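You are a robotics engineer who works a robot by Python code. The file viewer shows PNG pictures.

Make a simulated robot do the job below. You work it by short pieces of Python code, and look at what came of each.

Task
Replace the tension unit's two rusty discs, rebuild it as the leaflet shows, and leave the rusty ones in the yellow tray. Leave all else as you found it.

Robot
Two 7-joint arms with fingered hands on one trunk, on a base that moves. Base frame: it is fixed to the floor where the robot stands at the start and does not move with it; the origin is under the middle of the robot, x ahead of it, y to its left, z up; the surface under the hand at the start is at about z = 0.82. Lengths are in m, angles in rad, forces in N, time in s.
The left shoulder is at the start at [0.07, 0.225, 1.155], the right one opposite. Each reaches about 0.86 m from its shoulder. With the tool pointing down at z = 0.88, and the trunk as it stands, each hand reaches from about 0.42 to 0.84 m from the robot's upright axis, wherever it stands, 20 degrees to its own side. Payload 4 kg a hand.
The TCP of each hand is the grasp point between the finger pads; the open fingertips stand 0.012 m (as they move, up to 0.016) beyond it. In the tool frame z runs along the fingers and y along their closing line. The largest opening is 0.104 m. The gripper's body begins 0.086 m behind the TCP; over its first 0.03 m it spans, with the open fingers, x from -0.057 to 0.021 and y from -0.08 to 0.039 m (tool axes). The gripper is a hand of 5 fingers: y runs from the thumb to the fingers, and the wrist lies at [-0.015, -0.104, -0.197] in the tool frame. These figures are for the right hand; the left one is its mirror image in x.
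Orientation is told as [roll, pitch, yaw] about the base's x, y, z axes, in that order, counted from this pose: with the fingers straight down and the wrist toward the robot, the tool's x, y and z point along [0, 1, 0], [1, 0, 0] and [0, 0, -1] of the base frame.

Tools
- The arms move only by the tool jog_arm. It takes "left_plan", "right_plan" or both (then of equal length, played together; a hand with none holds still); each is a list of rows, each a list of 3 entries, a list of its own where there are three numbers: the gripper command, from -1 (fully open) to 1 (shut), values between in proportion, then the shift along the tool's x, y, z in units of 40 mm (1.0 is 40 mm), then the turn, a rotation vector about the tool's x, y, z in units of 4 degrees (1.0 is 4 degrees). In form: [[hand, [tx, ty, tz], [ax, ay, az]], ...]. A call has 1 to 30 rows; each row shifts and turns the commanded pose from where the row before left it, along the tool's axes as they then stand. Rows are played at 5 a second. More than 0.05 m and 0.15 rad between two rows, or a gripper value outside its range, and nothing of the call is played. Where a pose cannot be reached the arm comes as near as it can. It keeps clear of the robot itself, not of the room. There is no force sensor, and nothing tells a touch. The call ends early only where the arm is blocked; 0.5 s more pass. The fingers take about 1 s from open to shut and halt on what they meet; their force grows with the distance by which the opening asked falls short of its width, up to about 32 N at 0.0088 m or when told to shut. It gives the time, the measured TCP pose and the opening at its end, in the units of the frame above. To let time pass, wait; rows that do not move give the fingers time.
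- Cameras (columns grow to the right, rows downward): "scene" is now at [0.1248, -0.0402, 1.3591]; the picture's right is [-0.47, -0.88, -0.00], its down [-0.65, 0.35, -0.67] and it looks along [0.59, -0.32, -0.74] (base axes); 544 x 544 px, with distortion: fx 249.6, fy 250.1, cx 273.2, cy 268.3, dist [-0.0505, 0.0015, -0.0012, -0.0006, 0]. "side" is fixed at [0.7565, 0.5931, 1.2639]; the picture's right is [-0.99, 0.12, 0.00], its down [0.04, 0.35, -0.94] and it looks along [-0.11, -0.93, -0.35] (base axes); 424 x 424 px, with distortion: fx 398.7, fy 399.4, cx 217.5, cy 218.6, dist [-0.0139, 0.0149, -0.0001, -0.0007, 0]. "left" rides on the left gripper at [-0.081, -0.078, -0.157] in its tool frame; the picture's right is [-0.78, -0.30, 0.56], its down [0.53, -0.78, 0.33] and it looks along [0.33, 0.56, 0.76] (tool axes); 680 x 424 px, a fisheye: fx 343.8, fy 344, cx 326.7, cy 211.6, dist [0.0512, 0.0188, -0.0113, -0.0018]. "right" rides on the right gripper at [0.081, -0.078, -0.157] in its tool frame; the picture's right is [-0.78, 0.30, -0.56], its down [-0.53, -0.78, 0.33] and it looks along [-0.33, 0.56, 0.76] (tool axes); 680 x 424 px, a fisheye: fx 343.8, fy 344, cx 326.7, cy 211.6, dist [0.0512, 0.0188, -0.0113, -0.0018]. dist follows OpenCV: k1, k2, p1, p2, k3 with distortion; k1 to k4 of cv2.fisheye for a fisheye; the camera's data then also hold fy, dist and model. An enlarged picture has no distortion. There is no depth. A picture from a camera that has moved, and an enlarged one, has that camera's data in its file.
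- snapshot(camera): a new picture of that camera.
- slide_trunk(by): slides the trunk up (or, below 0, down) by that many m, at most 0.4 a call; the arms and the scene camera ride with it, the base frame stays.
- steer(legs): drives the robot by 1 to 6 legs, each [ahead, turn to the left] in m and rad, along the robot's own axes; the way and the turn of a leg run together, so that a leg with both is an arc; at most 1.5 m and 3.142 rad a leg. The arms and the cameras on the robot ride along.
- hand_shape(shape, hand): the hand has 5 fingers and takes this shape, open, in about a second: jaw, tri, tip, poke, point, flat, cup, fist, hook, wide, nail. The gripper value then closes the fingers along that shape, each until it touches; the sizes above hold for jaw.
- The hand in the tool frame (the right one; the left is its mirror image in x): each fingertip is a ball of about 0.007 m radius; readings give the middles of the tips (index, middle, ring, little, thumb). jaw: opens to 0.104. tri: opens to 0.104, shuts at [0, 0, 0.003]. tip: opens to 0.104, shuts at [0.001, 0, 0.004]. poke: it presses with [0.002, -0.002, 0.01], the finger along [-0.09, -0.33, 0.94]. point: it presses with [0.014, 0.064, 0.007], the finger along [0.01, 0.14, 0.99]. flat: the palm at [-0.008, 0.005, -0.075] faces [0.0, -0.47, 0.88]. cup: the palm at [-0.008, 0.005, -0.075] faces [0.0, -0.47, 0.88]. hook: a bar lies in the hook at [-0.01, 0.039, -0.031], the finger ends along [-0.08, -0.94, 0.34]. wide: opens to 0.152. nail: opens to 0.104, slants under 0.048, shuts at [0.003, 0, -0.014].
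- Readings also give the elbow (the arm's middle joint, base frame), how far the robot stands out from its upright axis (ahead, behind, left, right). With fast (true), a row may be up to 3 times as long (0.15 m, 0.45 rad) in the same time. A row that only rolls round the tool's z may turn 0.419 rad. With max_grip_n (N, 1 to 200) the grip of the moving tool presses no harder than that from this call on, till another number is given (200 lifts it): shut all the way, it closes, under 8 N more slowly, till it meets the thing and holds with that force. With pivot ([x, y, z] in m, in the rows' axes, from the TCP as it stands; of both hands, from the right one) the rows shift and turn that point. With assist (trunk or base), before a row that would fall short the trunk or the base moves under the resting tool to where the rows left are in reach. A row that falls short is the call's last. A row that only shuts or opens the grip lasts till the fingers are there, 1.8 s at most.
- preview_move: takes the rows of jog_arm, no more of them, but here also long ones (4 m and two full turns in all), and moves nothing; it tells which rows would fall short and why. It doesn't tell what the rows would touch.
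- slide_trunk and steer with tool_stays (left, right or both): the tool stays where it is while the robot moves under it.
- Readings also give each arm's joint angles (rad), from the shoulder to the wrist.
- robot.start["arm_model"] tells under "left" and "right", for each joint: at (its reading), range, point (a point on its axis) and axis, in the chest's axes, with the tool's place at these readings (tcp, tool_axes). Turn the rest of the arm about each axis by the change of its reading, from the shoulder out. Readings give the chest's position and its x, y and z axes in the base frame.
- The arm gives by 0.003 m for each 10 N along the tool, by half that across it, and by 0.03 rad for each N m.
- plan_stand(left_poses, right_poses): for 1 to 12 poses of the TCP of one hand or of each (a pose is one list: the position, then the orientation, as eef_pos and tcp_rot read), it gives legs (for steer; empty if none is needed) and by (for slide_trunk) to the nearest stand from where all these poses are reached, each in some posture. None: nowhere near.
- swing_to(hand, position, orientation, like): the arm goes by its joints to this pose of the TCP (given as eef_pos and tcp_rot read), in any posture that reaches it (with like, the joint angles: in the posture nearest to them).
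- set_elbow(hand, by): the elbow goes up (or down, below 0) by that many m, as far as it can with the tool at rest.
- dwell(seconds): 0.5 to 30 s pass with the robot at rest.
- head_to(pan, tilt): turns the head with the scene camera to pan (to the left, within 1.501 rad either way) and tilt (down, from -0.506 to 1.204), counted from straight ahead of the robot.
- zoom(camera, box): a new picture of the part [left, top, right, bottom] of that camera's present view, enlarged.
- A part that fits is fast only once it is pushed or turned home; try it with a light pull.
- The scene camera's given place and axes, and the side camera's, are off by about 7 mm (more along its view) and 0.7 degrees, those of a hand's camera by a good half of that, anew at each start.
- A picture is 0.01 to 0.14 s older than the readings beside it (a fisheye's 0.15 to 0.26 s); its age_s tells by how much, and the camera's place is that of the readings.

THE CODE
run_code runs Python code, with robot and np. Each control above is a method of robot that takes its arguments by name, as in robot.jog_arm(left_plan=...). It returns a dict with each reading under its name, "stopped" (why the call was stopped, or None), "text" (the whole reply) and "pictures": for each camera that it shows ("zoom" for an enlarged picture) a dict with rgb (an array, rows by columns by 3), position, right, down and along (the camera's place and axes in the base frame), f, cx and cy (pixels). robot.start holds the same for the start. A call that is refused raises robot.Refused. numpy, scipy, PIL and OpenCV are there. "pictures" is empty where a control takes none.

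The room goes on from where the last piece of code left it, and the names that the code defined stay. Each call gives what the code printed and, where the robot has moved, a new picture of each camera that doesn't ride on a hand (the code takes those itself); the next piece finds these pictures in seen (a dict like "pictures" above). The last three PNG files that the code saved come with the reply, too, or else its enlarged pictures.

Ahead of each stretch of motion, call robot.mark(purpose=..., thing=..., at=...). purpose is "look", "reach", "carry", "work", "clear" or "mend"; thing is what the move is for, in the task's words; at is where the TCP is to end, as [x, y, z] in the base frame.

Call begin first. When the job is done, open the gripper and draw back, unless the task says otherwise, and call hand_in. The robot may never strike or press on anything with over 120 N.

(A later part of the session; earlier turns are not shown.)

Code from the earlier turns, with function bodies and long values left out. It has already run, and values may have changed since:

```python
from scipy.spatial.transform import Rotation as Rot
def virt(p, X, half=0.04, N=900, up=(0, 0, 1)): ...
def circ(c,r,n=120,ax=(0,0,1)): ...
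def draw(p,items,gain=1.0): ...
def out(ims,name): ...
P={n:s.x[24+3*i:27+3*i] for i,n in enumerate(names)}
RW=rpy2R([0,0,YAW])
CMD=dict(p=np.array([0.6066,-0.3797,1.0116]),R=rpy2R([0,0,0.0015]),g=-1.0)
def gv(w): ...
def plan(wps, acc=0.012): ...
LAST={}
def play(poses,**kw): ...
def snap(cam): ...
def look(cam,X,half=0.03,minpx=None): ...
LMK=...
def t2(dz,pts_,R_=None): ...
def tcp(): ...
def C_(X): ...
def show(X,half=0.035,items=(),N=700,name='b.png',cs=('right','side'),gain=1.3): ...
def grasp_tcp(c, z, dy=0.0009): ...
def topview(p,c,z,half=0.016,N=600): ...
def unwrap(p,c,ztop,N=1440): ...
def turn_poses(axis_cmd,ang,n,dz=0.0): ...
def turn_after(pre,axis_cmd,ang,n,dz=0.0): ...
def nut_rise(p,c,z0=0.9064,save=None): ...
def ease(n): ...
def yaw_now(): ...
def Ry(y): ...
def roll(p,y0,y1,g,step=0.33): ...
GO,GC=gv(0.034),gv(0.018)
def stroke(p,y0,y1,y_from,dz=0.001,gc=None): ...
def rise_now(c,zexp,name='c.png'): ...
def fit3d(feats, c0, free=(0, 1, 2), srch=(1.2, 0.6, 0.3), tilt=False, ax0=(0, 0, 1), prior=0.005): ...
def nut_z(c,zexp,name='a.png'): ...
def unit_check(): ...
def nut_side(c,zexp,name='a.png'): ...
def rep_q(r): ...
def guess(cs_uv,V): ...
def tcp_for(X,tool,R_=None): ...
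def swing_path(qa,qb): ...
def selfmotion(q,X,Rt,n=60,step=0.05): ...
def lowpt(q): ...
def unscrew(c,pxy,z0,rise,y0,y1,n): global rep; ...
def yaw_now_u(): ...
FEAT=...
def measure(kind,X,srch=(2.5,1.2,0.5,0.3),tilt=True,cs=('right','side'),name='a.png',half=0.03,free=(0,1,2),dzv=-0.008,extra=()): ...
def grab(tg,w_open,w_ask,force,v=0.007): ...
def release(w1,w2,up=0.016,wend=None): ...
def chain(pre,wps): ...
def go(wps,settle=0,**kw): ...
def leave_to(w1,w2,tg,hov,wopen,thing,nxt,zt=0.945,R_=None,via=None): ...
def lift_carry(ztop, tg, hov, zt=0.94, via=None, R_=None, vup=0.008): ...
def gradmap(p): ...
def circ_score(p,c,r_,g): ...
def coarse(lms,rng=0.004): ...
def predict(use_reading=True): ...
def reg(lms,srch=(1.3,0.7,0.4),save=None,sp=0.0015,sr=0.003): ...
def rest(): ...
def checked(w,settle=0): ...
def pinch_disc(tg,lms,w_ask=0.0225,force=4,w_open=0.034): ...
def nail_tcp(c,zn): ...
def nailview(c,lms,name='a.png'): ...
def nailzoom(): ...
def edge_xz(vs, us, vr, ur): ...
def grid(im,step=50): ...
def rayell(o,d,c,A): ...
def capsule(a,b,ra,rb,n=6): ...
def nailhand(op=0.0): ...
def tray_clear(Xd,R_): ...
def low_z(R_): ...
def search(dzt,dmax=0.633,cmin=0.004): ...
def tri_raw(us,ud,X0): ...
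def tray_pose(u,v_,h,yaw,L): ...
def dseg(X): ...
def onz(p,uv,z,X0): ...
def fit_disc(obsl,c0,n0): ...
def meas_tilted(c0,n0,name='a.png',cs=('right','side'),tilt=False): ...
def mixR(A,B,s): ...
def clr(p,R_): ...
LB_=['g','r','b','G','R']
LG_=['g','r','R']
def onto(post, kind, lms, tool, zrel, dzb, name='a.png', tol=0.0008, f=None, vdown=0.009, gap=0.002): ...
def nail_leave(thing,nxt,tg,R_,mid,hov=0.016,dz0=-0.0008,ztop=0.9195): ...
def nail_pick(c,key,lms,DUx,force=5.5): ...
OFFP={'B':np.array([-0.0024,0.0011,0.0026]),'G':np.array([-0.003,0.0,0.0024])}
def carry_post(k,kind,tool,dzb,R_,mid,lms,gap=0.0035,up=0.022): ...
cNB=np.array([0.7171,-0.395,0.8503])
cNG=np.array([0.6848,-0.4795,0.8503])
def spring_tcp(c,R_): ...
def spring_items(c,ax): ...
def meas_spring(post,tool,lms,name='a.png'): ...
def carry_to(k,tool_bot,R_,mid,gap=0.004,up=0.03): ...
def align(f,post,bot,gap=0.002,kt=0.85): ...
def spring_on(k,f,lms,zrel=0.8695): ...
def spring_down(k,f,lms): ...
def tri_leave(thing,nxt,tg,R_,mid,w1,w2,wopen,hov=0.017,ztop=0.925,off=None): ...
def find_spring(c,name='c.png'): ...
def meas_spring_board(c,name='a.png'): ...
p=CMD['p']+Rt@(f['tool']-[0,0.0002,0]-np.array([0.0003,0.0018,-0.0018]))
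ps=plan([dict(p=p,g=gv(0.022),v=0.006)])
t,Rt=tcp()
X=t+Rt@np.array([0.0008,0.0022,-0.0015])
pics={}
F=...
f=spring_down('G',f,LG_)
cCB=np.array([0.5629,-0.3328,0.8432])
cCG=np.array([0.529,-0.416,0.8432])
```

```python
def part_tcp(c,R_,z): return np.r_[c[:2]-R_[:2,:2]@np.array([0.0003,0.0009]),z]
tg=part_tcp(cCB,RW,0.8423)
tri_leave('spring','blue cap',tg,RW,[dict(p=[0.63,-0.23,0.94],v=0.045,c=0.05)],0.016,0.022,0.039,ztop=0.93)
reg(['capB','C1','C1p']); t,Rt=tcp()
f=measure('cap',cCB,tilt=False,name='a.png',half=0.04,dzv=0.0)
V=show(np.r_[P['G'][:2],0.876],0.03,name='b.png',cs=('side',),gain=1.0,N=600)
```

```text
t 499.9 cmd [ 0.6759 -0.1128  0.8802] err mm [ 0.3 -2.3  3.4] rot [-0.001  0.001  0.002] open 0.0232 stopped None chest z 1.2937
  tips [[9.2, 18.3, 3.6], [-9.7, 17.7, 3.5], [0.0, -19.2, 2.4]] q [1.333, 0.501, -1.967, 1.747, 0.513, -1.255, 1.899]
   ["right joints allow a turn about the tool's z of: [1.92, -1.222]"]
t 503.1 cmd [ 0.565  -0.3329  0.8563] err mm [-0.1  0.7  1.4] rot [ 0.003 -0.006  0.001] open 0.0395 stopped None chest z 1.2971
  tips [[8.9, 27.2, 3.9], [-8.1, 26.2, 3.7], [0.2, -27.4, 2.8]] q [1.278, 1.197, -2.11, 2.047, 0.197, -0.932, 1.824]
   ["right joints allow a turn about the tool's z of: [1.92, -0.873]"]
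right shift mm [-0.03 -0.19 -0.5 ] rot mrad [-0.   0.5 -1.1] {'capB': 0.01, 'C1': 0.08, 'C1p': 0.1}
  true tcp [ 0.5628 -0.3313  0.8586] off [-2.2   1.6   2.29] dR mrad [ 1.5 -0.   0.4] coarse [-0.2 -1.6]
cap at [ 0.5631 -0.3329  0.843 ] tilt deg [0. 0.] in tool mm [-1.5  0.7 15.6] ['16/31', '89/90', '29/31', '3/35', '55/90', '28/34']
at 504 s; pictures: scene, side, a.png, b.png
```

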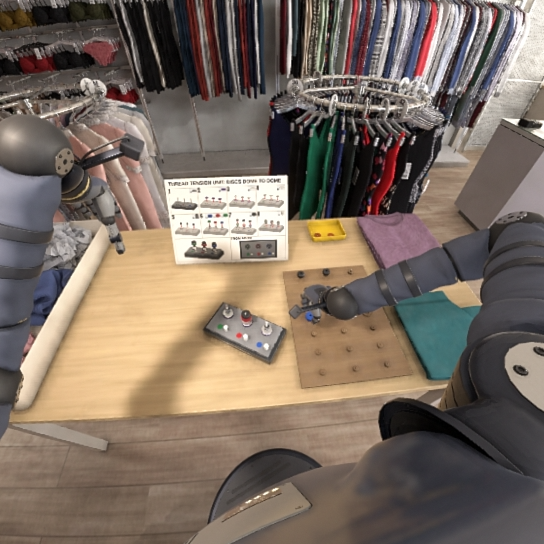

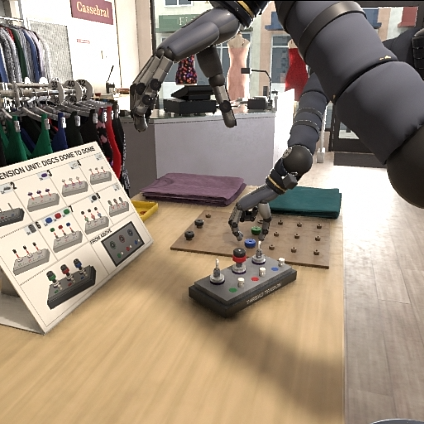

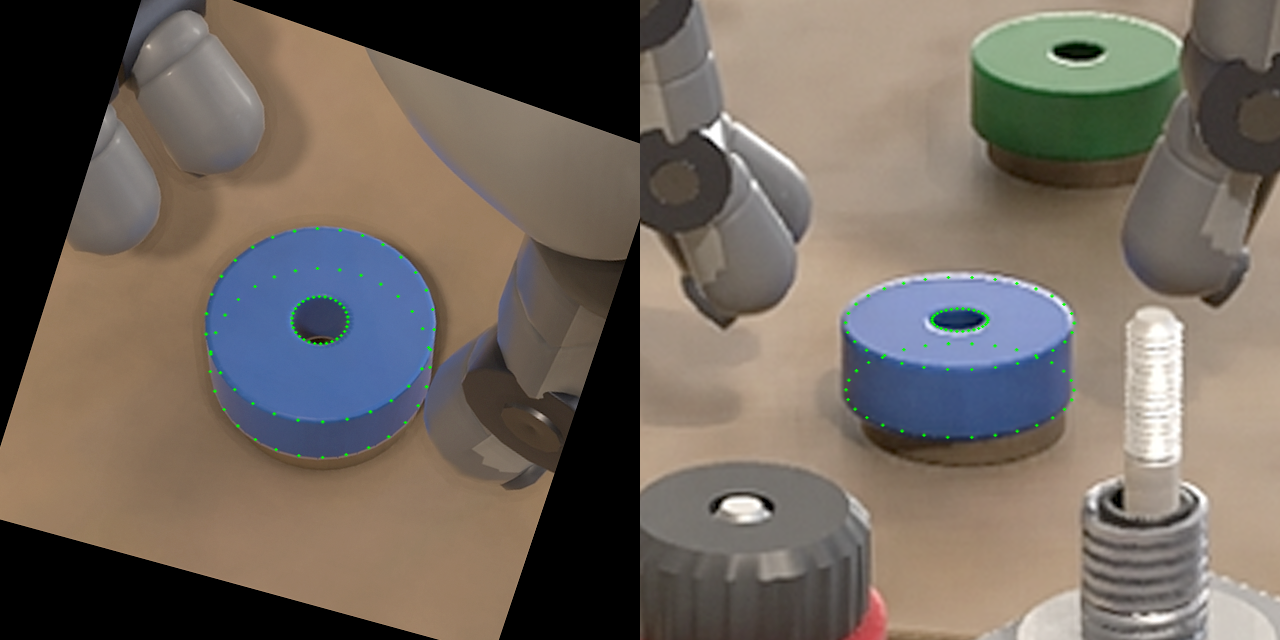

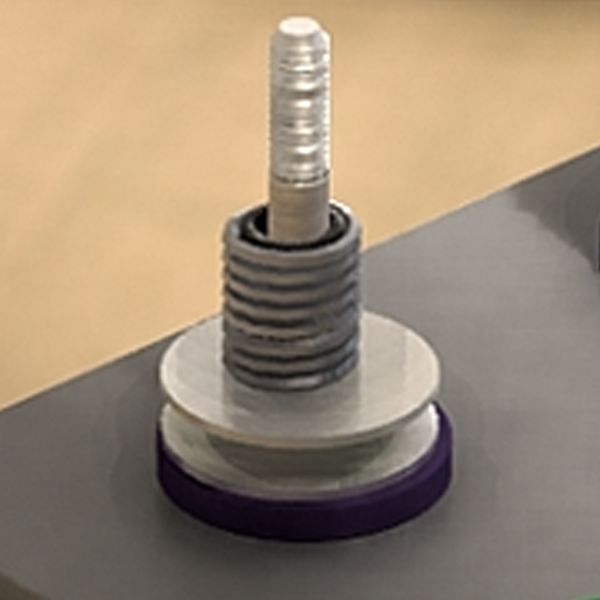

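```python
def tri_pick(f,tool,w_open,w_ask,force,kind,thing,dest,lift=0.014):
    t,Rt=tcp(); p=CMD['p']+Rt@(f['tool']-tool)
    ps=plan([dict(p=p,g=gv(w_open),v=0.006)])
    play(ps+[(p,CMD['R'],gv((w_open+w_ask)/2)),(p,CMD['R'],gv(w_ask)),(p,CMD['R'],gv(w_ask))],max_grip_n=force); print(LAST['right_opening'])
    robot.mark(purpose='carry',thing=thing,at=list(map(float,dest)))
    checked([dict(p=p+[0,0,lift],v=0.007)])
    predict(); t,Rt=tcp(); f=measure(kind,t+Rt@tool,tilt=True,name='a.png',half=0.03,dzv=-0.003); f['axt']=Rt.T@f['ax']; print(LAST['right_opening'])
    return f
f=tri_pick(f,np.array([0.0003,0.0009,-0.0008]),0.036,0.021,6,'cap','blue cap',np.r_[P['B'][:2],0.894])
```

```text
t 506.3 cmd [ 0.5643 -0.3346  0.8399] err mm [0.3 0.1 1.9] rot [ 0.003 -0.006  0.001] open 0.0242 stopped None chest z 1.2958
  tips [[9.2, 19.4, 4.0], [-8.9, 19.2, 4.2], [0.5, -18.3, 3.0]] q [1.269, 1.169, -2.149, 2.004, 0.152, -0.906, 1.88]
   ["right joints allow a turn about the tool's z of: [1.92, -0.873]"]
0.0242
t 507.4 cmd [ 0.5643 -0.3346  0.8539] err mm [ 0.1 -0.2  0.1] rot [ 0.003 -0.006  0.001] open 0.0241 stopped None chest z 1.2958
  tips [[8.2, 19.1, 3.1], [-9.0, 18.6, 4.4], [1.6, -18.1, 2.1]] q [1.295, 1.196, -2.142, 2.039, 0.183, -0.92, 1.843]
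   ["right joints allow a turn about the tool's z of: [1.92, -0.873]"]
cap at [ 0.5647 -0.3324  0.8563] tilt deg [1.9 3.6] in tool mm [ 2.1  2.2 -1. ] ['33/38', '90/90', '15/19', '26/41', '20/90', '13/34']
0.0241
at 508 s; pictures: scene, side, a.png
```

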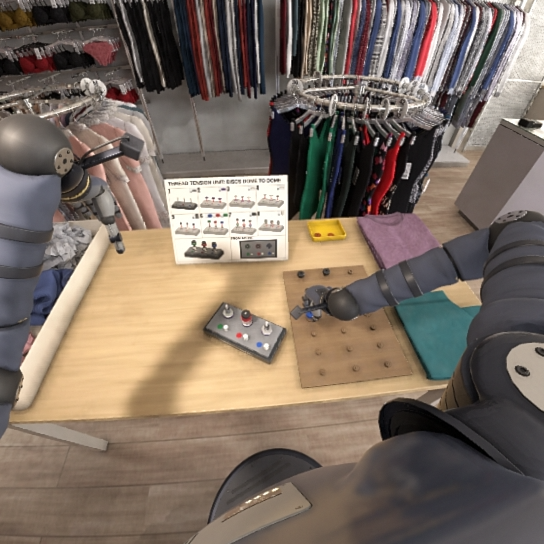

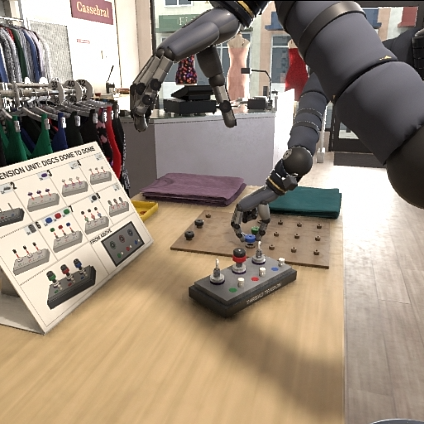

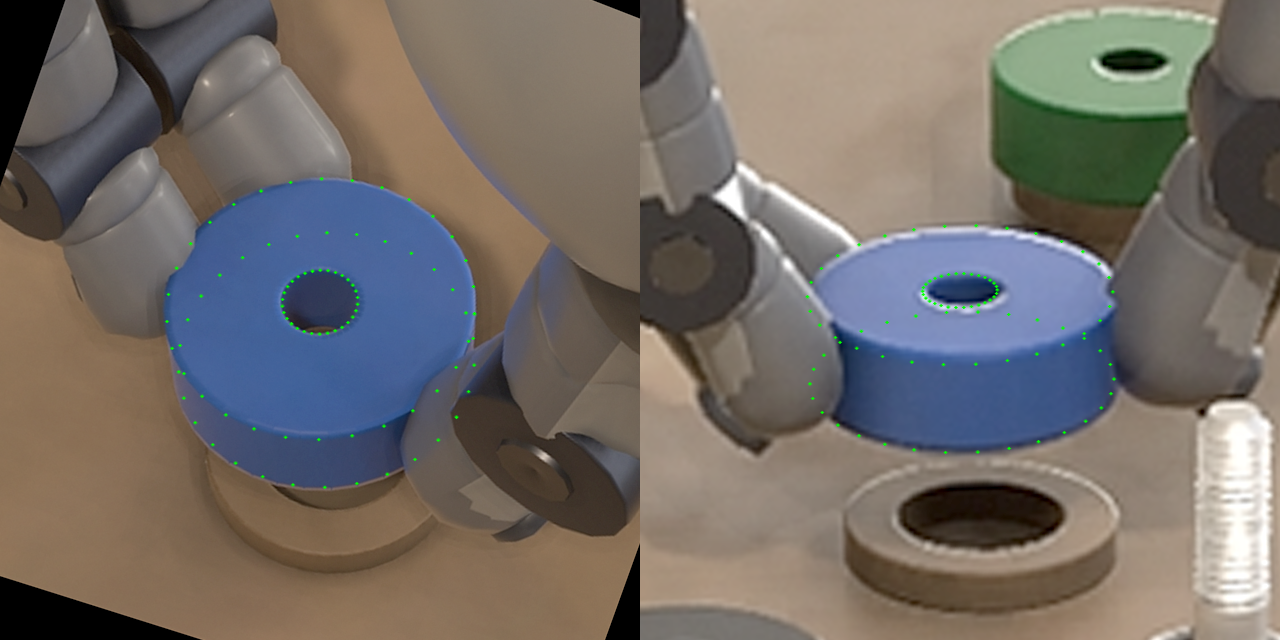

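```python
def meas_part(kind,h,post,tool,lms,name='a.png'):
    reg(lms); t,Rt=tcp()
    axl=np.array([post+[0,0,s] for s in np.linspace(-0.01,0.02,13)])
    f=measure(kind,t+Rt@tool,tilt=True,name=name,half=0.028,dzv=-0.009,extra=[axl],srch=(1.8,1.0,0.5,0.3)); f['bot']=f['c']-f['ax']*h
    print('   top off',np.round((f['c']-post)*1000,2),'bottom off',np.round((f['bot']-post)*1000,2),LAST['right_opening']); return f
def align2(f,post,gap=0.002,kt=0.8,kp=0.8):
    t,Rt=tcp(); rv=np.cross(f['ax'],[0,0,1])*kt
    if np.linalg.norm(rv)<0.022: rv=rv*0
    dR=Rot.from_rotvec(rv).as_matrix(); bot=f['bot']
    newbot=np.r_[bot[:2]+(post-bot)[:2]*kp,min(bot[2],post[2]+gap)]
    return CMD['p']+(newbot+dR@(t-bot)-t),dR@CMD['R']
def centre_part(kind,h,k,f,lms,tol=0.0007,ttol=0.04):
    post=P[k]
    for it in range(4):
        if np.linalg.norm((f['bot']-post)[:2])<tol and np.linalg.norm(f['ax'][:2])<ttol: break
        p,R_=align2(f,post,kp=0.8 if it==0 else 0.7)
        checked([dict(p=p,R=R_,v=0.006)]); f=meas_part(kind,h,post,f['tool'],lms,'b.png')
    assert np.linalg.norm((post-f['bot'])[:2])<tol+0.0003
    return f
Rc=Rot.from_rotvec(np.cross(f['ax'],[0,0,1])*0.6).as_matrix()@CMD['R']
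carry_to('B',f['tool']-f['axt']*0.010,Rc,[dict(p=[0.569,-0.255,0.93],v=0.04,c=0.04)],gap=0.0035)
f=meas_part('cap',0.010,P['B'],f['tool'],LB_,'c.png')
f=centre_part('cap',0.010,'B',f,LB_)
```

```text
t 510.5 cmd [ 0.5726 -0.1904  0.9165] err mm [-0.7 -1.1  2.8] rot [-0.002  0.001 -0.004] open 0.0241 stopped None chest z 1.2939
  tips [[8.2, 19.1, 3.1], [-9.0, 18.6, 4.4], [1.6, -18.1, 2.1]] q [1.368, 0.878, -2.028, 2.217, 0.391, -1.323, 1.957]
   ["right joints allow a turn about the tool's z of: [1.396, -1.222]"]
right shift mm [ 0.21  0.38 -0.3 ] rot mrad [-0.7  0.4 -5.2] {'g': 0.09, 'r': 0.04, 'b': 0.05, 'G': 0.1, 'R': 0.01}
  true tcp [ 0.5699 -0.1909  0.9193] off [-2.72 -0.42  2.75] dR mrad [ 0.8 -0.1 -3.7] coarse [-0.2  0. ]
cap at [ 0.5726 -0.1893  0.9205] tilt deg [0.5 1.6] in tool mm [ 2.2  2.2 -1.1] ['35/40', '90/90', '15/19', '24/40', '49/90', '22/33']
   top off [ 0.5  -0.55 13.9 ] bottom off [ 0.41 -0.83  3.91] 0.0241
t 511.7 cmd [ 0.5722 -0.19    0.9146] err mm [ 1.  -0.6  3.9] rot [ 0.001  0.002 -0.001] open 0.0241 stopped None chest z 1.2939
  tips [[8.2, 19.1, 3.1], [-9.0, 18.6, 4.4], [1.6, -18.1, 2.1]] q [1.358, 0.89, -2.025, 2.215, 0.374, -1.297, 1.967]
   ["right joints allow a turn about the tool's z of: [1.396, -1.222]"]
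right shift mm [ 0.68  0.25 -1.  ] rot mrad [-0.8  0.8 -2.8] {'g': 0.07, 'r': 0.03, 'b': 0.05, 'G': 0.07, 'R': 0.01}
  true tcp [ 0.5698 -0.1892  0.9178] off [-2.41  0.75  3.26] dR mrad [ 0.7  0.3 -1.3] coarse [ 0.8 -1. ]
cap at [ 0.5721 -0.1878  0.9191] tilt deg [-1.4 -0. ] in tool mm [ 2.   1.9 -1.1] ['35/41', '90/90', '10/14', '30/41', '58/90', '1/31']
   top off [-0.    0.97 12.51] bottom off [0.25 0.98 2.52] 0.0222
t 512.9 cmd [ 0.5721 -0.1907  0.9141] err mm [0.2 0.2 3. ] rot [-0.001  0.002  0.   ] open 0.0234 stopped None chest z 1.2939
  tips [[8.2, 19.1, 3.1], [-9.0, 18.6, 4.4], [0.1, -18.1, 2.8]] q [1.358, 0.894, -2.026, 2.217, 0.37, -1.297, 1.965]
   ["right joints allow a turn about the tool's z of: [1.396, -1.222]"]
right shift mm [ 0.52  0.21 -0.39] rot mrad [-0.1  0.9 -2.5] {'g': 0.07, 'r': 0.04, 'b': 0.04, 'G': 0.06, 'R': 0.02}
  true tcp [ 0.5694 -0.1903  0.9175] off [-2.69  0.39  3.49] dR mrad [ 1.4  0.4 -1.1] coarse [0.8 0.2]
cap at [ 0.572  -0.1891  0.9187] tilt deg [-0.5 -2.9] in tool mm [ 1.9  2.2 -1. ] ['37/39', '87/90', '16/19', '28/42', '77/90', '2/33']
   top off [-0.13 -0.29 12.11] bottom off [-0.04  0.21  2.12] 0.0227
t 514.2 cmd [ 0.5721 -0.1904  0.914 ] err mm [0.2 0.2 2.7] rot [-0.    -0.    -0.001] open 0.0227 stopped None chest z 1.2939
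  tips [[8.2, 19.1, 3.1], [-9.0, 18.6, 4.4], [0.1, -18.1, 2.8]] q [1.36, 0.864, -2.026, 2.211, 0.386, -1.346, 1.955]
   ["right joints allow a turn about the tool's z of: [1.396, -1.222]"]
right shift mm [-0.13  0.29 -0.35] rot mrad [-0.3 -1.  -3.4] {'g': 0.06, 'r': 0.02, 'b': 0.04, 'G': 0.07, 'R': 0.02}
  true tcp [ 0.5693 -0.1903  0.9171] off [-2.85  0.16  3.05] dR mrad [ 1.2 -1.5 -1.9] coarse [-0.2  0.4]
cap at [ 0.5717 -0.189   0.9181] tilt deg [ 0.1 -0.7] in tool mm [ 1.9  2.  -1. ] ['34/40', '90/90', '16/20', '34/41', '69/90', '2/32']
   top off [-0.39 -0.21 11.53] bottom off [-0.4  -0.1   1.53] 0.0227
at 515 s; pictures: scene, side, c.png, b.png
```

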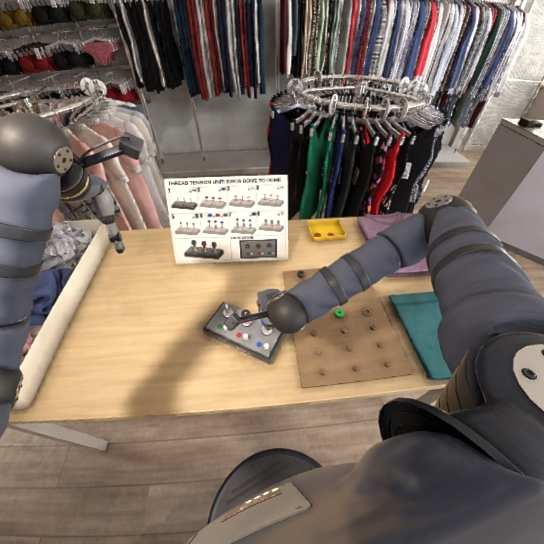

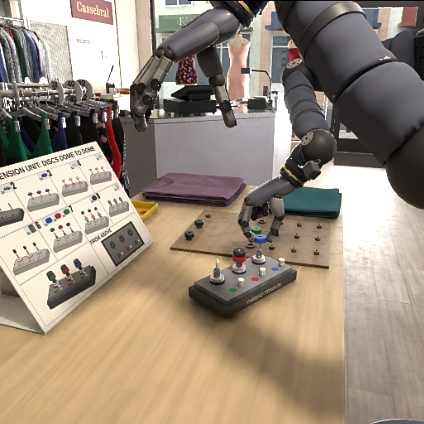

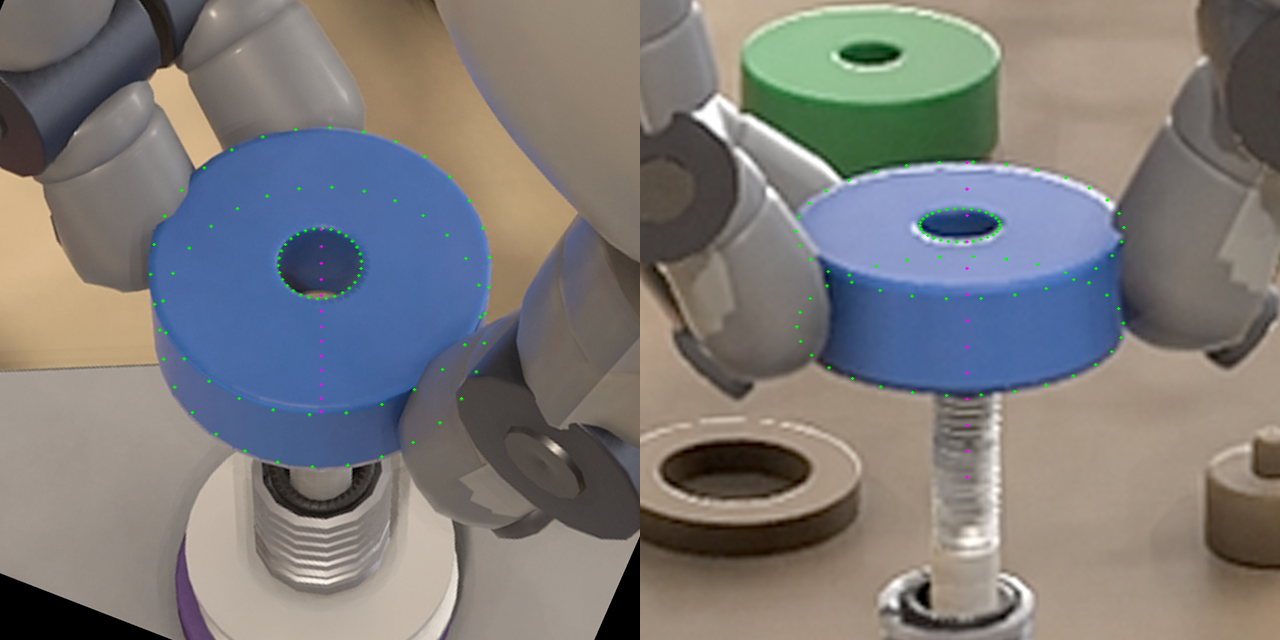

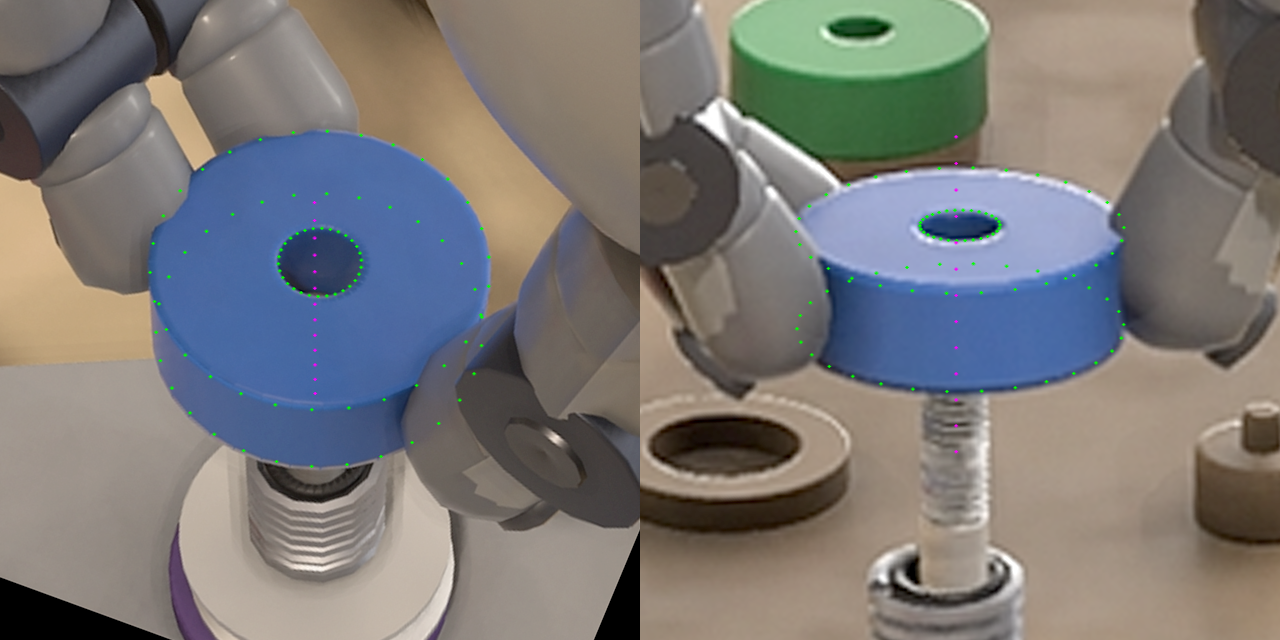

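```python
def part_down(kind,h,k,f,lms,ztop,name='a.png'):
    p0=CMD['p'].copy(); dz=ztop-f['c'][2]; d=0.6*(P[k]-f['bot'])[:2]; g0=f['bot'][2]-P[k][2]
    w=[dict(p=p0+np.r_[d,max(-g0-0.005,dz+0.001)],v=0.004)]
    if dz<-g0-0.012: w+=[dict(p=p0+np.r_[d,dz+0.004],v=0.007)]
    checked(w+[dict(p=p0+np.r_[d,dz],v=0.004)])
    return meas_part(kind,h,P[k],f['tool'],lms,name)
f=part_down('cap',0.010,'B',f,LB_,0.8948)
snap('side'); V=show(cCG,0.03,name='c.png',cs=('side','scene'),gain=1.0,N=400,items=[circ(cCG,.0035,12)])
```

```text
t 516.1 cmd [ 0.5724 -0.1904  0.8907] err mm [ 1.9 -0.   3.3] rot [-0.001  0.     0.001] open 0.0233 stopped None chest z 1.2939
  tips [[8.2, 19.1, 3.1], [-9.0, 18.6, 4.4], [-0.3, -18.8, 3.2]] q [1.307, 0.84, -2.033, 2.157, 0.339, -1.319, 1.972]
   ["right joints allow a turn about the tool's z of: [1.396, -1.222]"]
right shift mm [-0.02  0.16 -0.37] rot mrad [-0.1 -0.6 -3.7] {'g': 0.08, 'r': 0.05, 'b': 0.07, 'G': 0.09, 'R': 0.01}
  true tcp [ 0.5708 -0.1898  0.8942] off [-1.54  0.57  3.5 ] dR mrad [ 1.4 -1.1 -2.2] coarse [ 0.4 -0.6]
cap at [ 0.5728 -0.1881  0.8951] tilt deg [0.6 3.6] in tool mm [ 2.2  1.5 -0.8] ['31/38', '68/76', '18/19', '23/39', '45/88', '18/31']
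   top off [  0.73   0.69 -11.5 ] bottom off [  0.63   0.06 -21.48] 0.0225
at 517 s; pictures: scene, side, a.png, c.png
```

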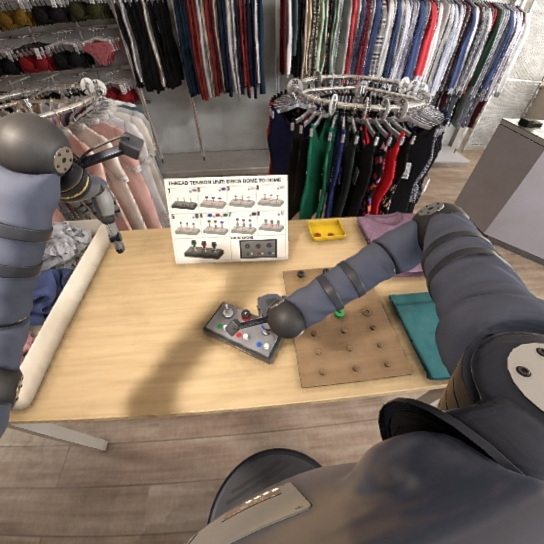

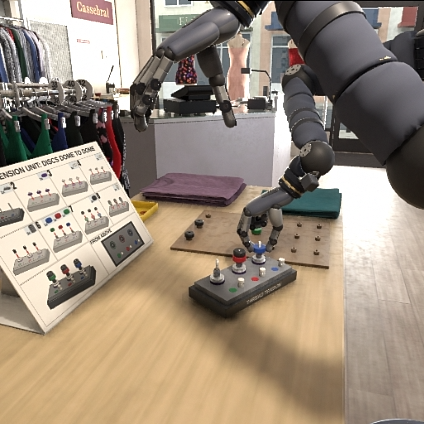

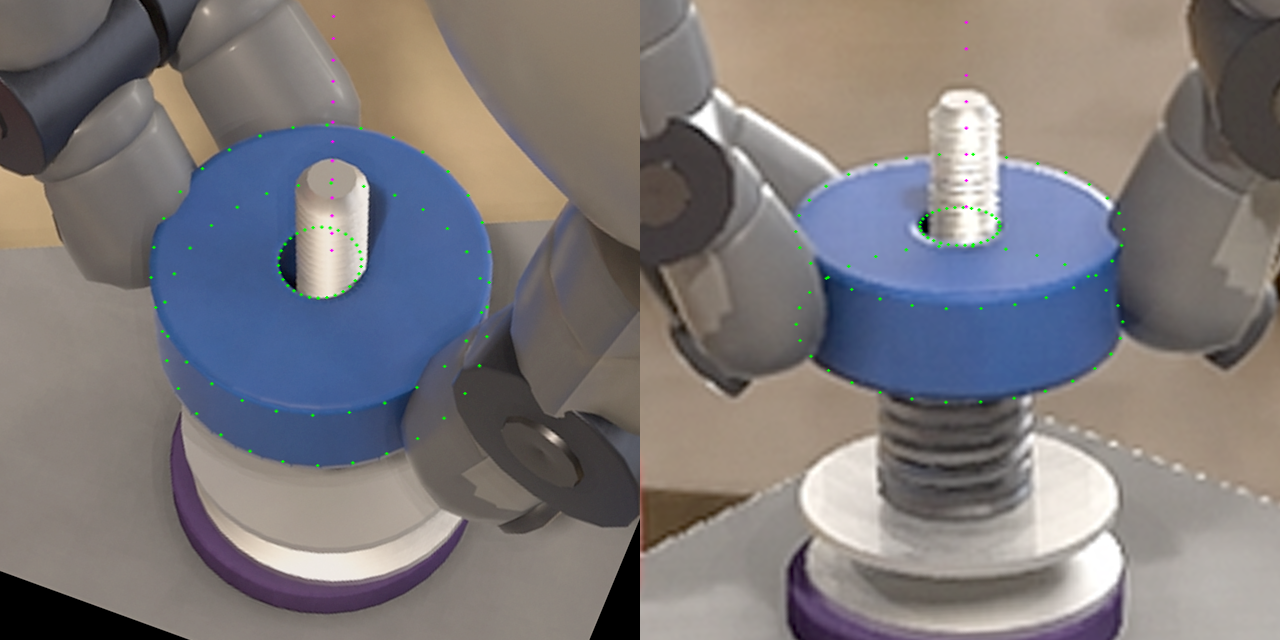

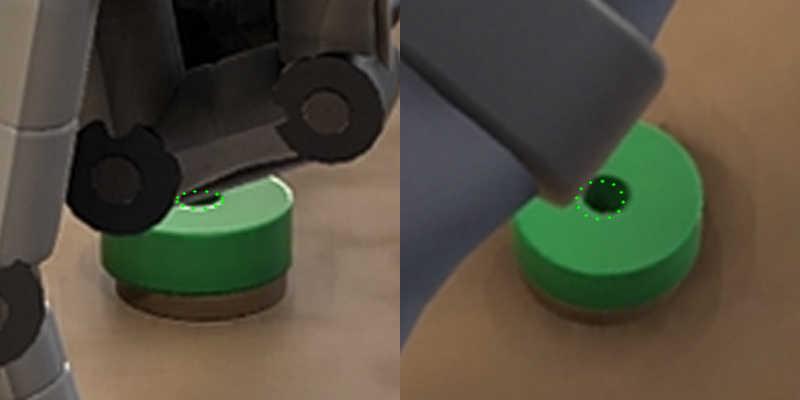

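```python
LMK['capG']=(cCG,0.0035,None)
tg=part_tcp(cCG,RW,0.8423)
tri_leave('blue cap','green cap',tg,RW,[dict(p=[0.555,-0.29,0.925],v=0.045,c=0.04)],0.03,0.037,0.039,ztop=0.925,off=np.array([-0.0025,0.0005,0.0025]))
reg(['C2','C2p','R1','R3','C3','C3p']); t,Rt=tcp()
f=measure('cap',cCG,tilt=False,name='a.png',half=0.04,dzv=0.0)
V=show(np.r_[P['B'][:2],0.882],0.035,name='b.png',cs=('side',),gain=1.0,N=600)
```

```text
t 518.3 cmd [ 0.5724 -0.1904  0.8907] err mm [ 2.4 -0.3  2.9] rot [-0.002 -0.002 -0.001] open 0.036 stopped None chest z 1.2939
  tips [[9.8, 25.0, 4.0], [-10.5, 25.2, 4.5], [0.2, -25.9, 3.1]] q [1.306, 0.841, -2.033, 2.155, 0.337, -1.318, 1.972]
   ["right joints allow a turn about the tool's z of: [1.396, -1.222]"]
t 521.4 cmd [ 0.5306 -0.4166  0.8568] err mm [ 0.9 -0.3  2.7] rot [-0.001  0.     0.005] open 0.0375 stopped None chest z 1.2932
  tips [[9.2, 26.3, 4.5], [-8.6, 25.8, 4.2], [0.9, -25.9, 3.1]] q [1.312, 1.449, -2.162, 2.019, 0.162, -0.7, 1.698]
   ["right joints allow a turn about the tool's z of: [2.094, -0.524]"]
right shift mm [-0.41  2.16 -1.29] rot mrad [-10.8  -3.2  -1.8] {'C2': 0.22, 'C2p': 0.02, 'R1': 0.08, 'R3': 0.08}
  true tcp [ 0.5283 -0.4159  0.8606] off [-2.23  0.72  3.81] dR mrad [-9.3 -3.7 -0.3] coarse [1. 0.]
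cap at [ 0.529  -0.4173  0.8431] tilt deg [0. 0.] in tool mm [-1.1  0.9 17.5] ['10/26', '77/90', '28/30', '16/40', '69/90', '8/31']
at 522 s; pictures: scene, side, a.png, b.png
```

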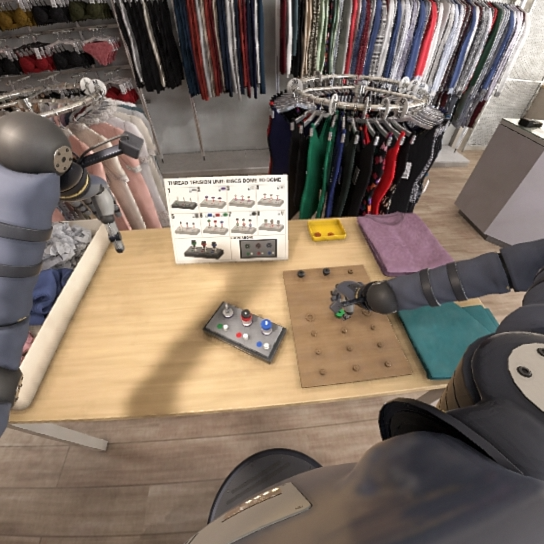

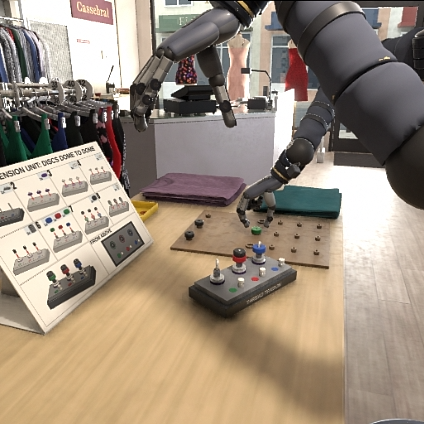

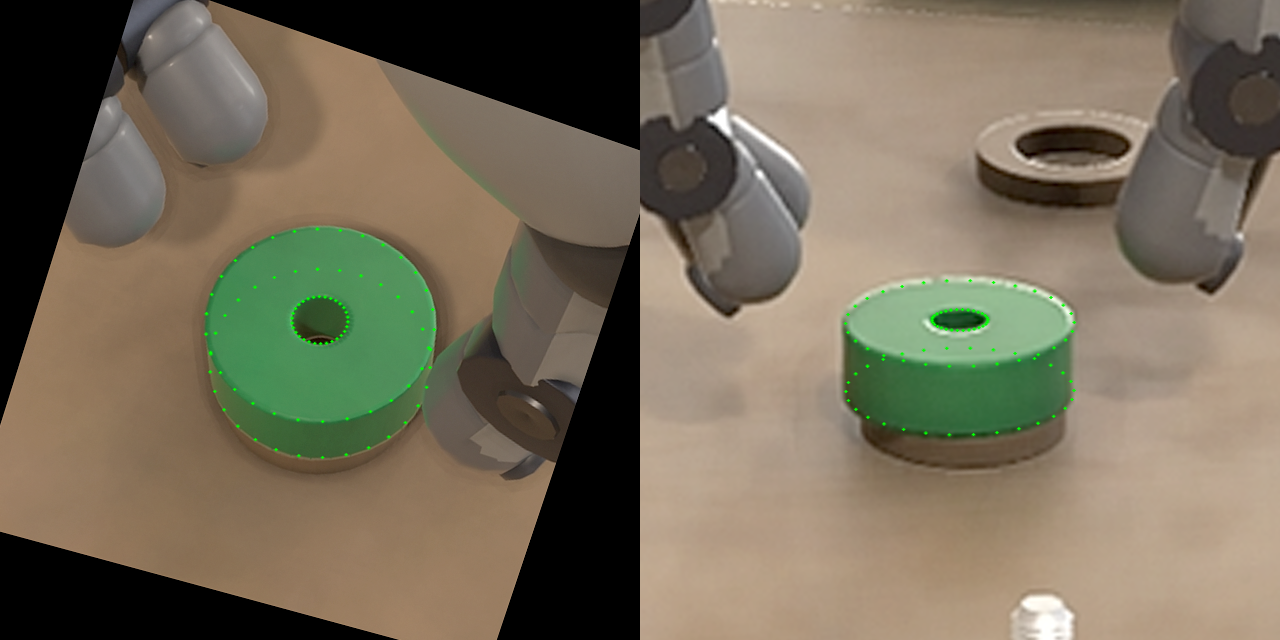

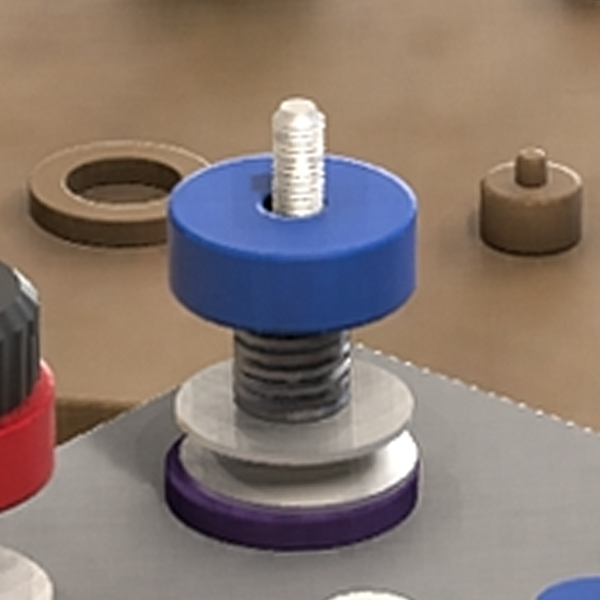

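```python
f['tool']=np.array([-0.0005,0.0009,0.0173])
f=tri_pick(f,np.array([0.0003,0.0009,-0.0008]),0.036,0.021,6,'cap','green cap',np.r_[P['G'][:2],0.894])
assert LAST['right_opening']>0.0215 and abs(f['tool'][2])<0.004
Rc=Rot.from_rotvec(np.cross(f['ax'],[0,0,1])*0.4).as_matrix()@CMD['R']
OFFP['G']=np.array([-0.0022,-0.0005,0.0026])
carry_to('G',f['tool']-f['axt']*0.006+[0,0,0.004],Rc,[dict(p=[0.655,-0.24,0.94],v=0.04,c=0.06)],gap=0.0035)
f=meas_part('cap',0.010,P['G'],f['tool'],LG_,'c.png')
f=centre_part('cap',0.010,'G',f,LG_,tol=0.0009,ttol=0.08)
```

```text
t 524.7 cmd [ 0.5304 -0.4175  0.8387] err mm [ 0.5 -0.5  1.2] rot [-0.001  0.     0.005] open 0.0249 stopped None chest z 1.2932
  tips [[7.4, 19.7, 3.4], [-8.0, 18.6, 3.8], [0.1, -18.6, 3.3]] q [1.26, 1.405, -2.161, 1.969, 0.093, -0.682, 1.78]
   ["right joints allow a turn about the tool's z of: [2.094, -0.524]"]
0.0249
t 525.6 cmd [ 0.5304 -0.4175  0.8527] err mm [ 0.5 -0.9  0.9] rot [-0.001  0.     0.005] open 0.024 stopped None chest z 1.2932
  tips [[8.7, 19.5, 3.6], [-8.0, 18.6, 3.8], [-0.2, -18.6, 1.2]] q [1.288, 1.442, -2.15, 2.005, 0.143, -0.693, 1.716]
   ["right joints allow a turn about the tool's z of: [2.094, -0.524]"]
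cap at [ 0.5303 -0.4176  0.8569] tilt deg [3.4 2.7] in tool mm [ 0.4  1.7 -1.8] ['37/43', '86/90', '17/19', '19/43', '45/90', '22/33']
0.024
t 529.8 cmd [ 0.6758 -0.1127  0.9156] err mm [-2.3 -1.   0.7] rot [-0.002  0.004  0.001] open 0.0238 stopped None chest z 1.2933
  tips [[8.7, 19.5, 3.6], [-8.6, 19.3, 2.5], [-0.7, -17.8, 3.7]] q [1.374, 0.552, -1.902, 1.817, 0.588, -1.279, 1.84]
   ["right joints allow a turn about the tool's z of: [1.745, -1.047]"]
right shift mm [-0.05 -0.05  0.55] rot mrad [ 0.7 -0.7 -0.1] {'g': 0.03, 'r': 0.04, 'R': 0.03}
  true tcp [ 0.6718 -0.1137  0.9181] off [-3.96 -0.98  2.52] dR mrad [ 2.2 -1.2  1.4] coarse [0.4 0.4]
cap at [ 0.6733 -0.1141  0.9199] tilt deg [-3.1  1. ] in tool mm [ 0.   1.5 -1.7] ['29/37', '88/90', '28/29', '17/42', '63/90', '12/26']
   top off [-1.84 -0.68 13.3 ] bottom off [-1.29 -0.85  3.32] 0.0238
t 531.3 cmd [ 0.6772 -0.1121  0.9144] err mm [-0.4 -0.7  2.2] rot [ 0.004 -0.003  0.   ] open 0.0238 stopped None chest z 1.2933
  tips [[8.3, 18.8, 3.3], [-8.6, 19.3, 2.5], [-0.7, -17.8, 3.7]] q [1.375, 0.555, -1.888, 1.794, 0.641, -1.25, 1.806]
   ["right joints allow a turn about the tool's z of: [1.92, -1.047]"]
right shift mm [-1.04 -0.23  0.02] rot mrad [ 0.8 -5.1 -2.2] {'g': 0.03, 'r': 0.06, 'R': 0.05}
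  true tcp [ 0.673  -0.1121  0.9176] off [-4.18  0.04  3.25] dR mrad [ 2.3 -5.6 -0.7] coarse [ 0.8 -0.8]
cap at [ 0.6746 -0.1126  0.9193] tilt deg [-1.1  0.3] in tool mm [-0.   1.6 -1.7] ['33/42', '87/89', '25/29', '19/35', '55/90', '18/27']
   top off [-0.55  0.82 12.72] bottom off [-0.35  0.77  2.73] 0.0238
at 532 s; pictures: scene, side, a.png, c.png, b.png
```

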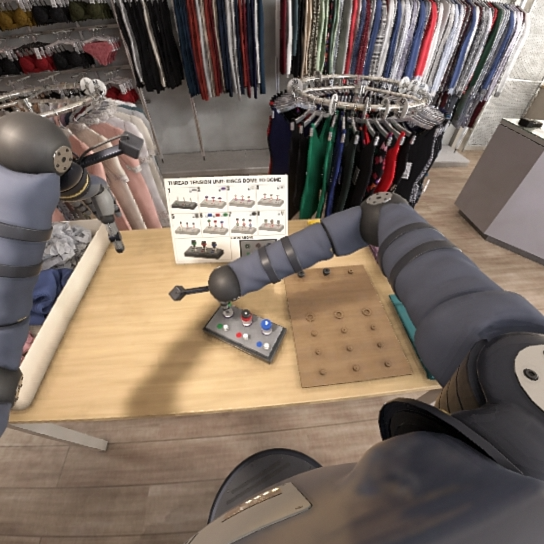

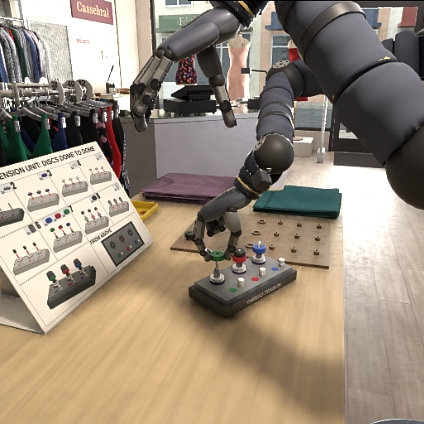

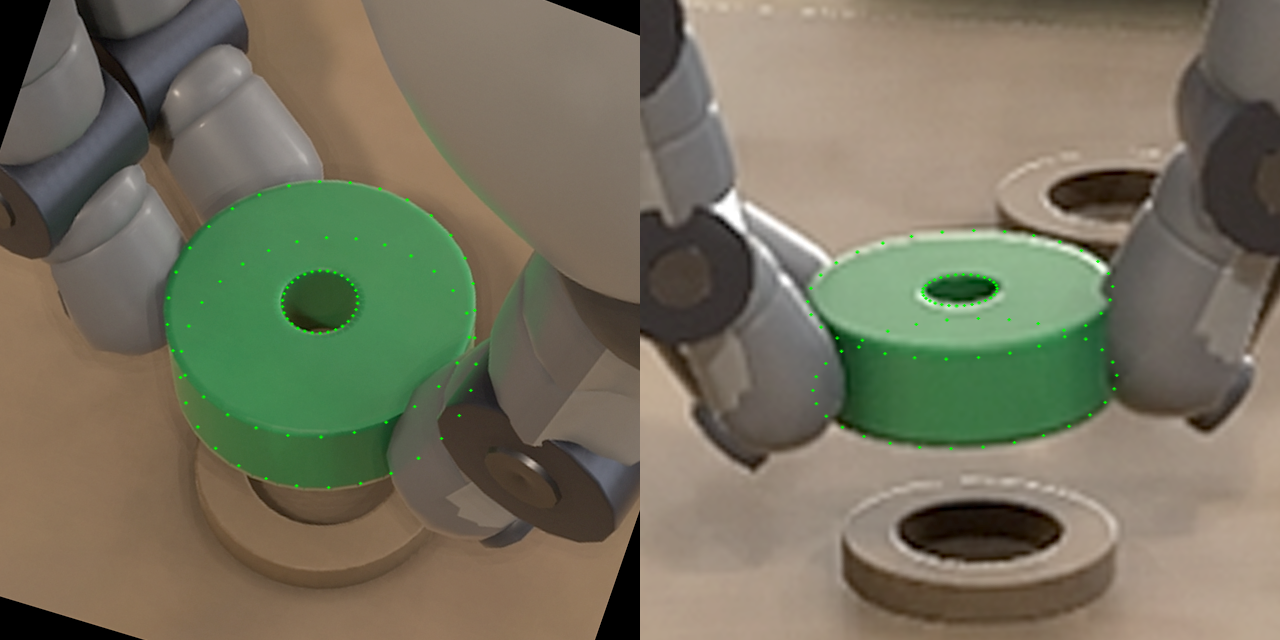

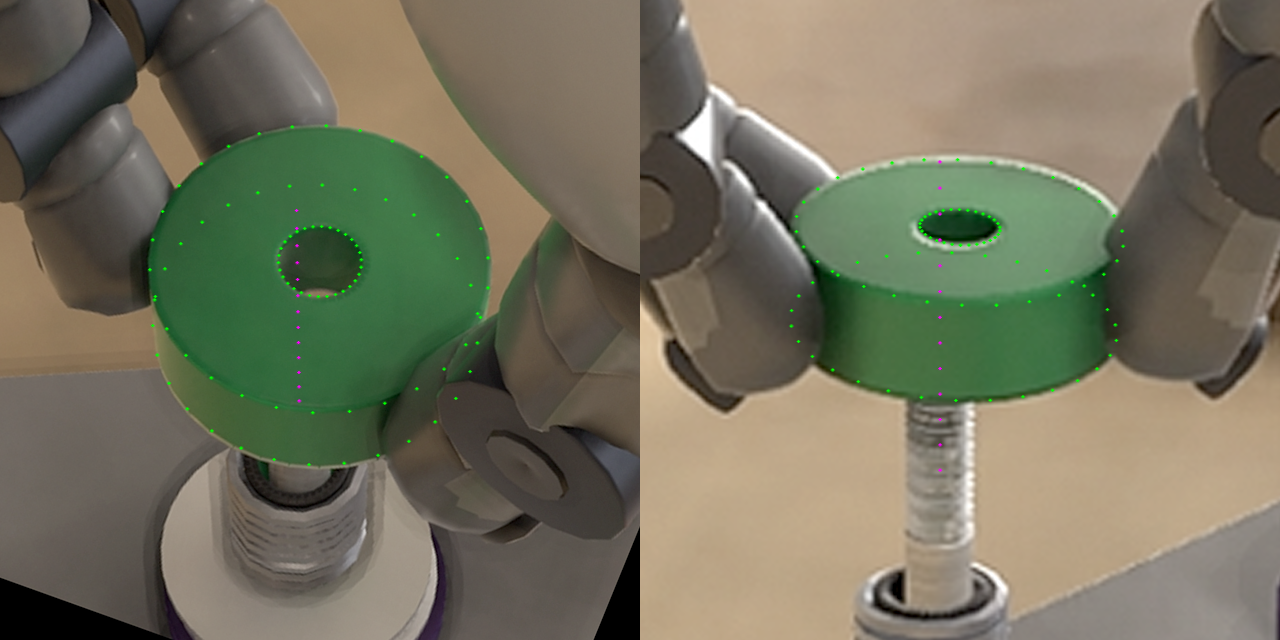

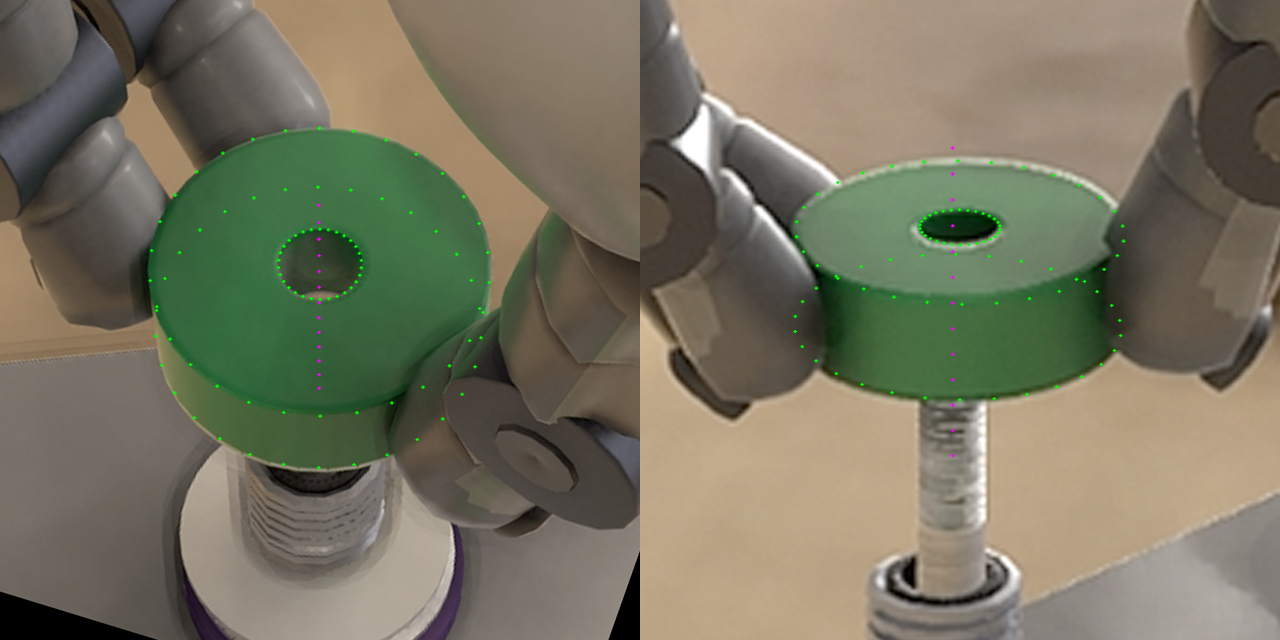

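```python
f=part_down('cap',0.010,'G',f,LG_,0.8946)
print(GO,GC,(1-GO)*0.052,(1-GC)*0.052)
snap('side'); V=show(np.array([0.70,-0.437,0.845]),0.06,name='c.png',cs=('side','scene'),gain=1.0,N=500,items=[circ(cNB,.011,16),circ(cNG,.011,16)])
```

```text
t 533.3 cmd [ 0.6774 -0.1126  0.8897] err mm [-1.5  0.8  1.6] rot [ 0.004 -0.003  0.   ] open 0.0238 stopped None chest z 1.2934
  tips [[8.3, 18.8, 3.3], [-8.6, 19.3, 2.5], [-0.7, -17.8, 3.7]] q [1.34, 0.534, -1.918, 1.747, 0.6, -1.211, 1.833]
   ["right joints allow a turn about the tool's z of: [1.92, -1.047]"]
right shift mm [-0.93 -0.25  0.07] rot mrad [ 1.3 -6.1 -2.1] {'g': 0.06, 'r': 0.11, 'R': 0.07}
  true tcp [ 0.6736 -0.1124  0.8929] off [-3.82  0.18  3.26] dR mrad [ 2.8 -6.6 -0.6] coarse [-0.2  0.6]
cap at [ 0.6753 -0.113   0.8944] tilt deg [0.8 0.6] in tool mm [-0.   1.8 -1.5] ['21/38', '57/66', '23/24', '31/42', '27/79', '30/33']
   top off [  0.15   0.43 -12.16] bottom off [  0.     0.32 -22.16] 0.0238
0.34615384615384603 0.6538461538461539 0.034 0.018
at 534 s; pictures: scene, side, a.png, c.png
```

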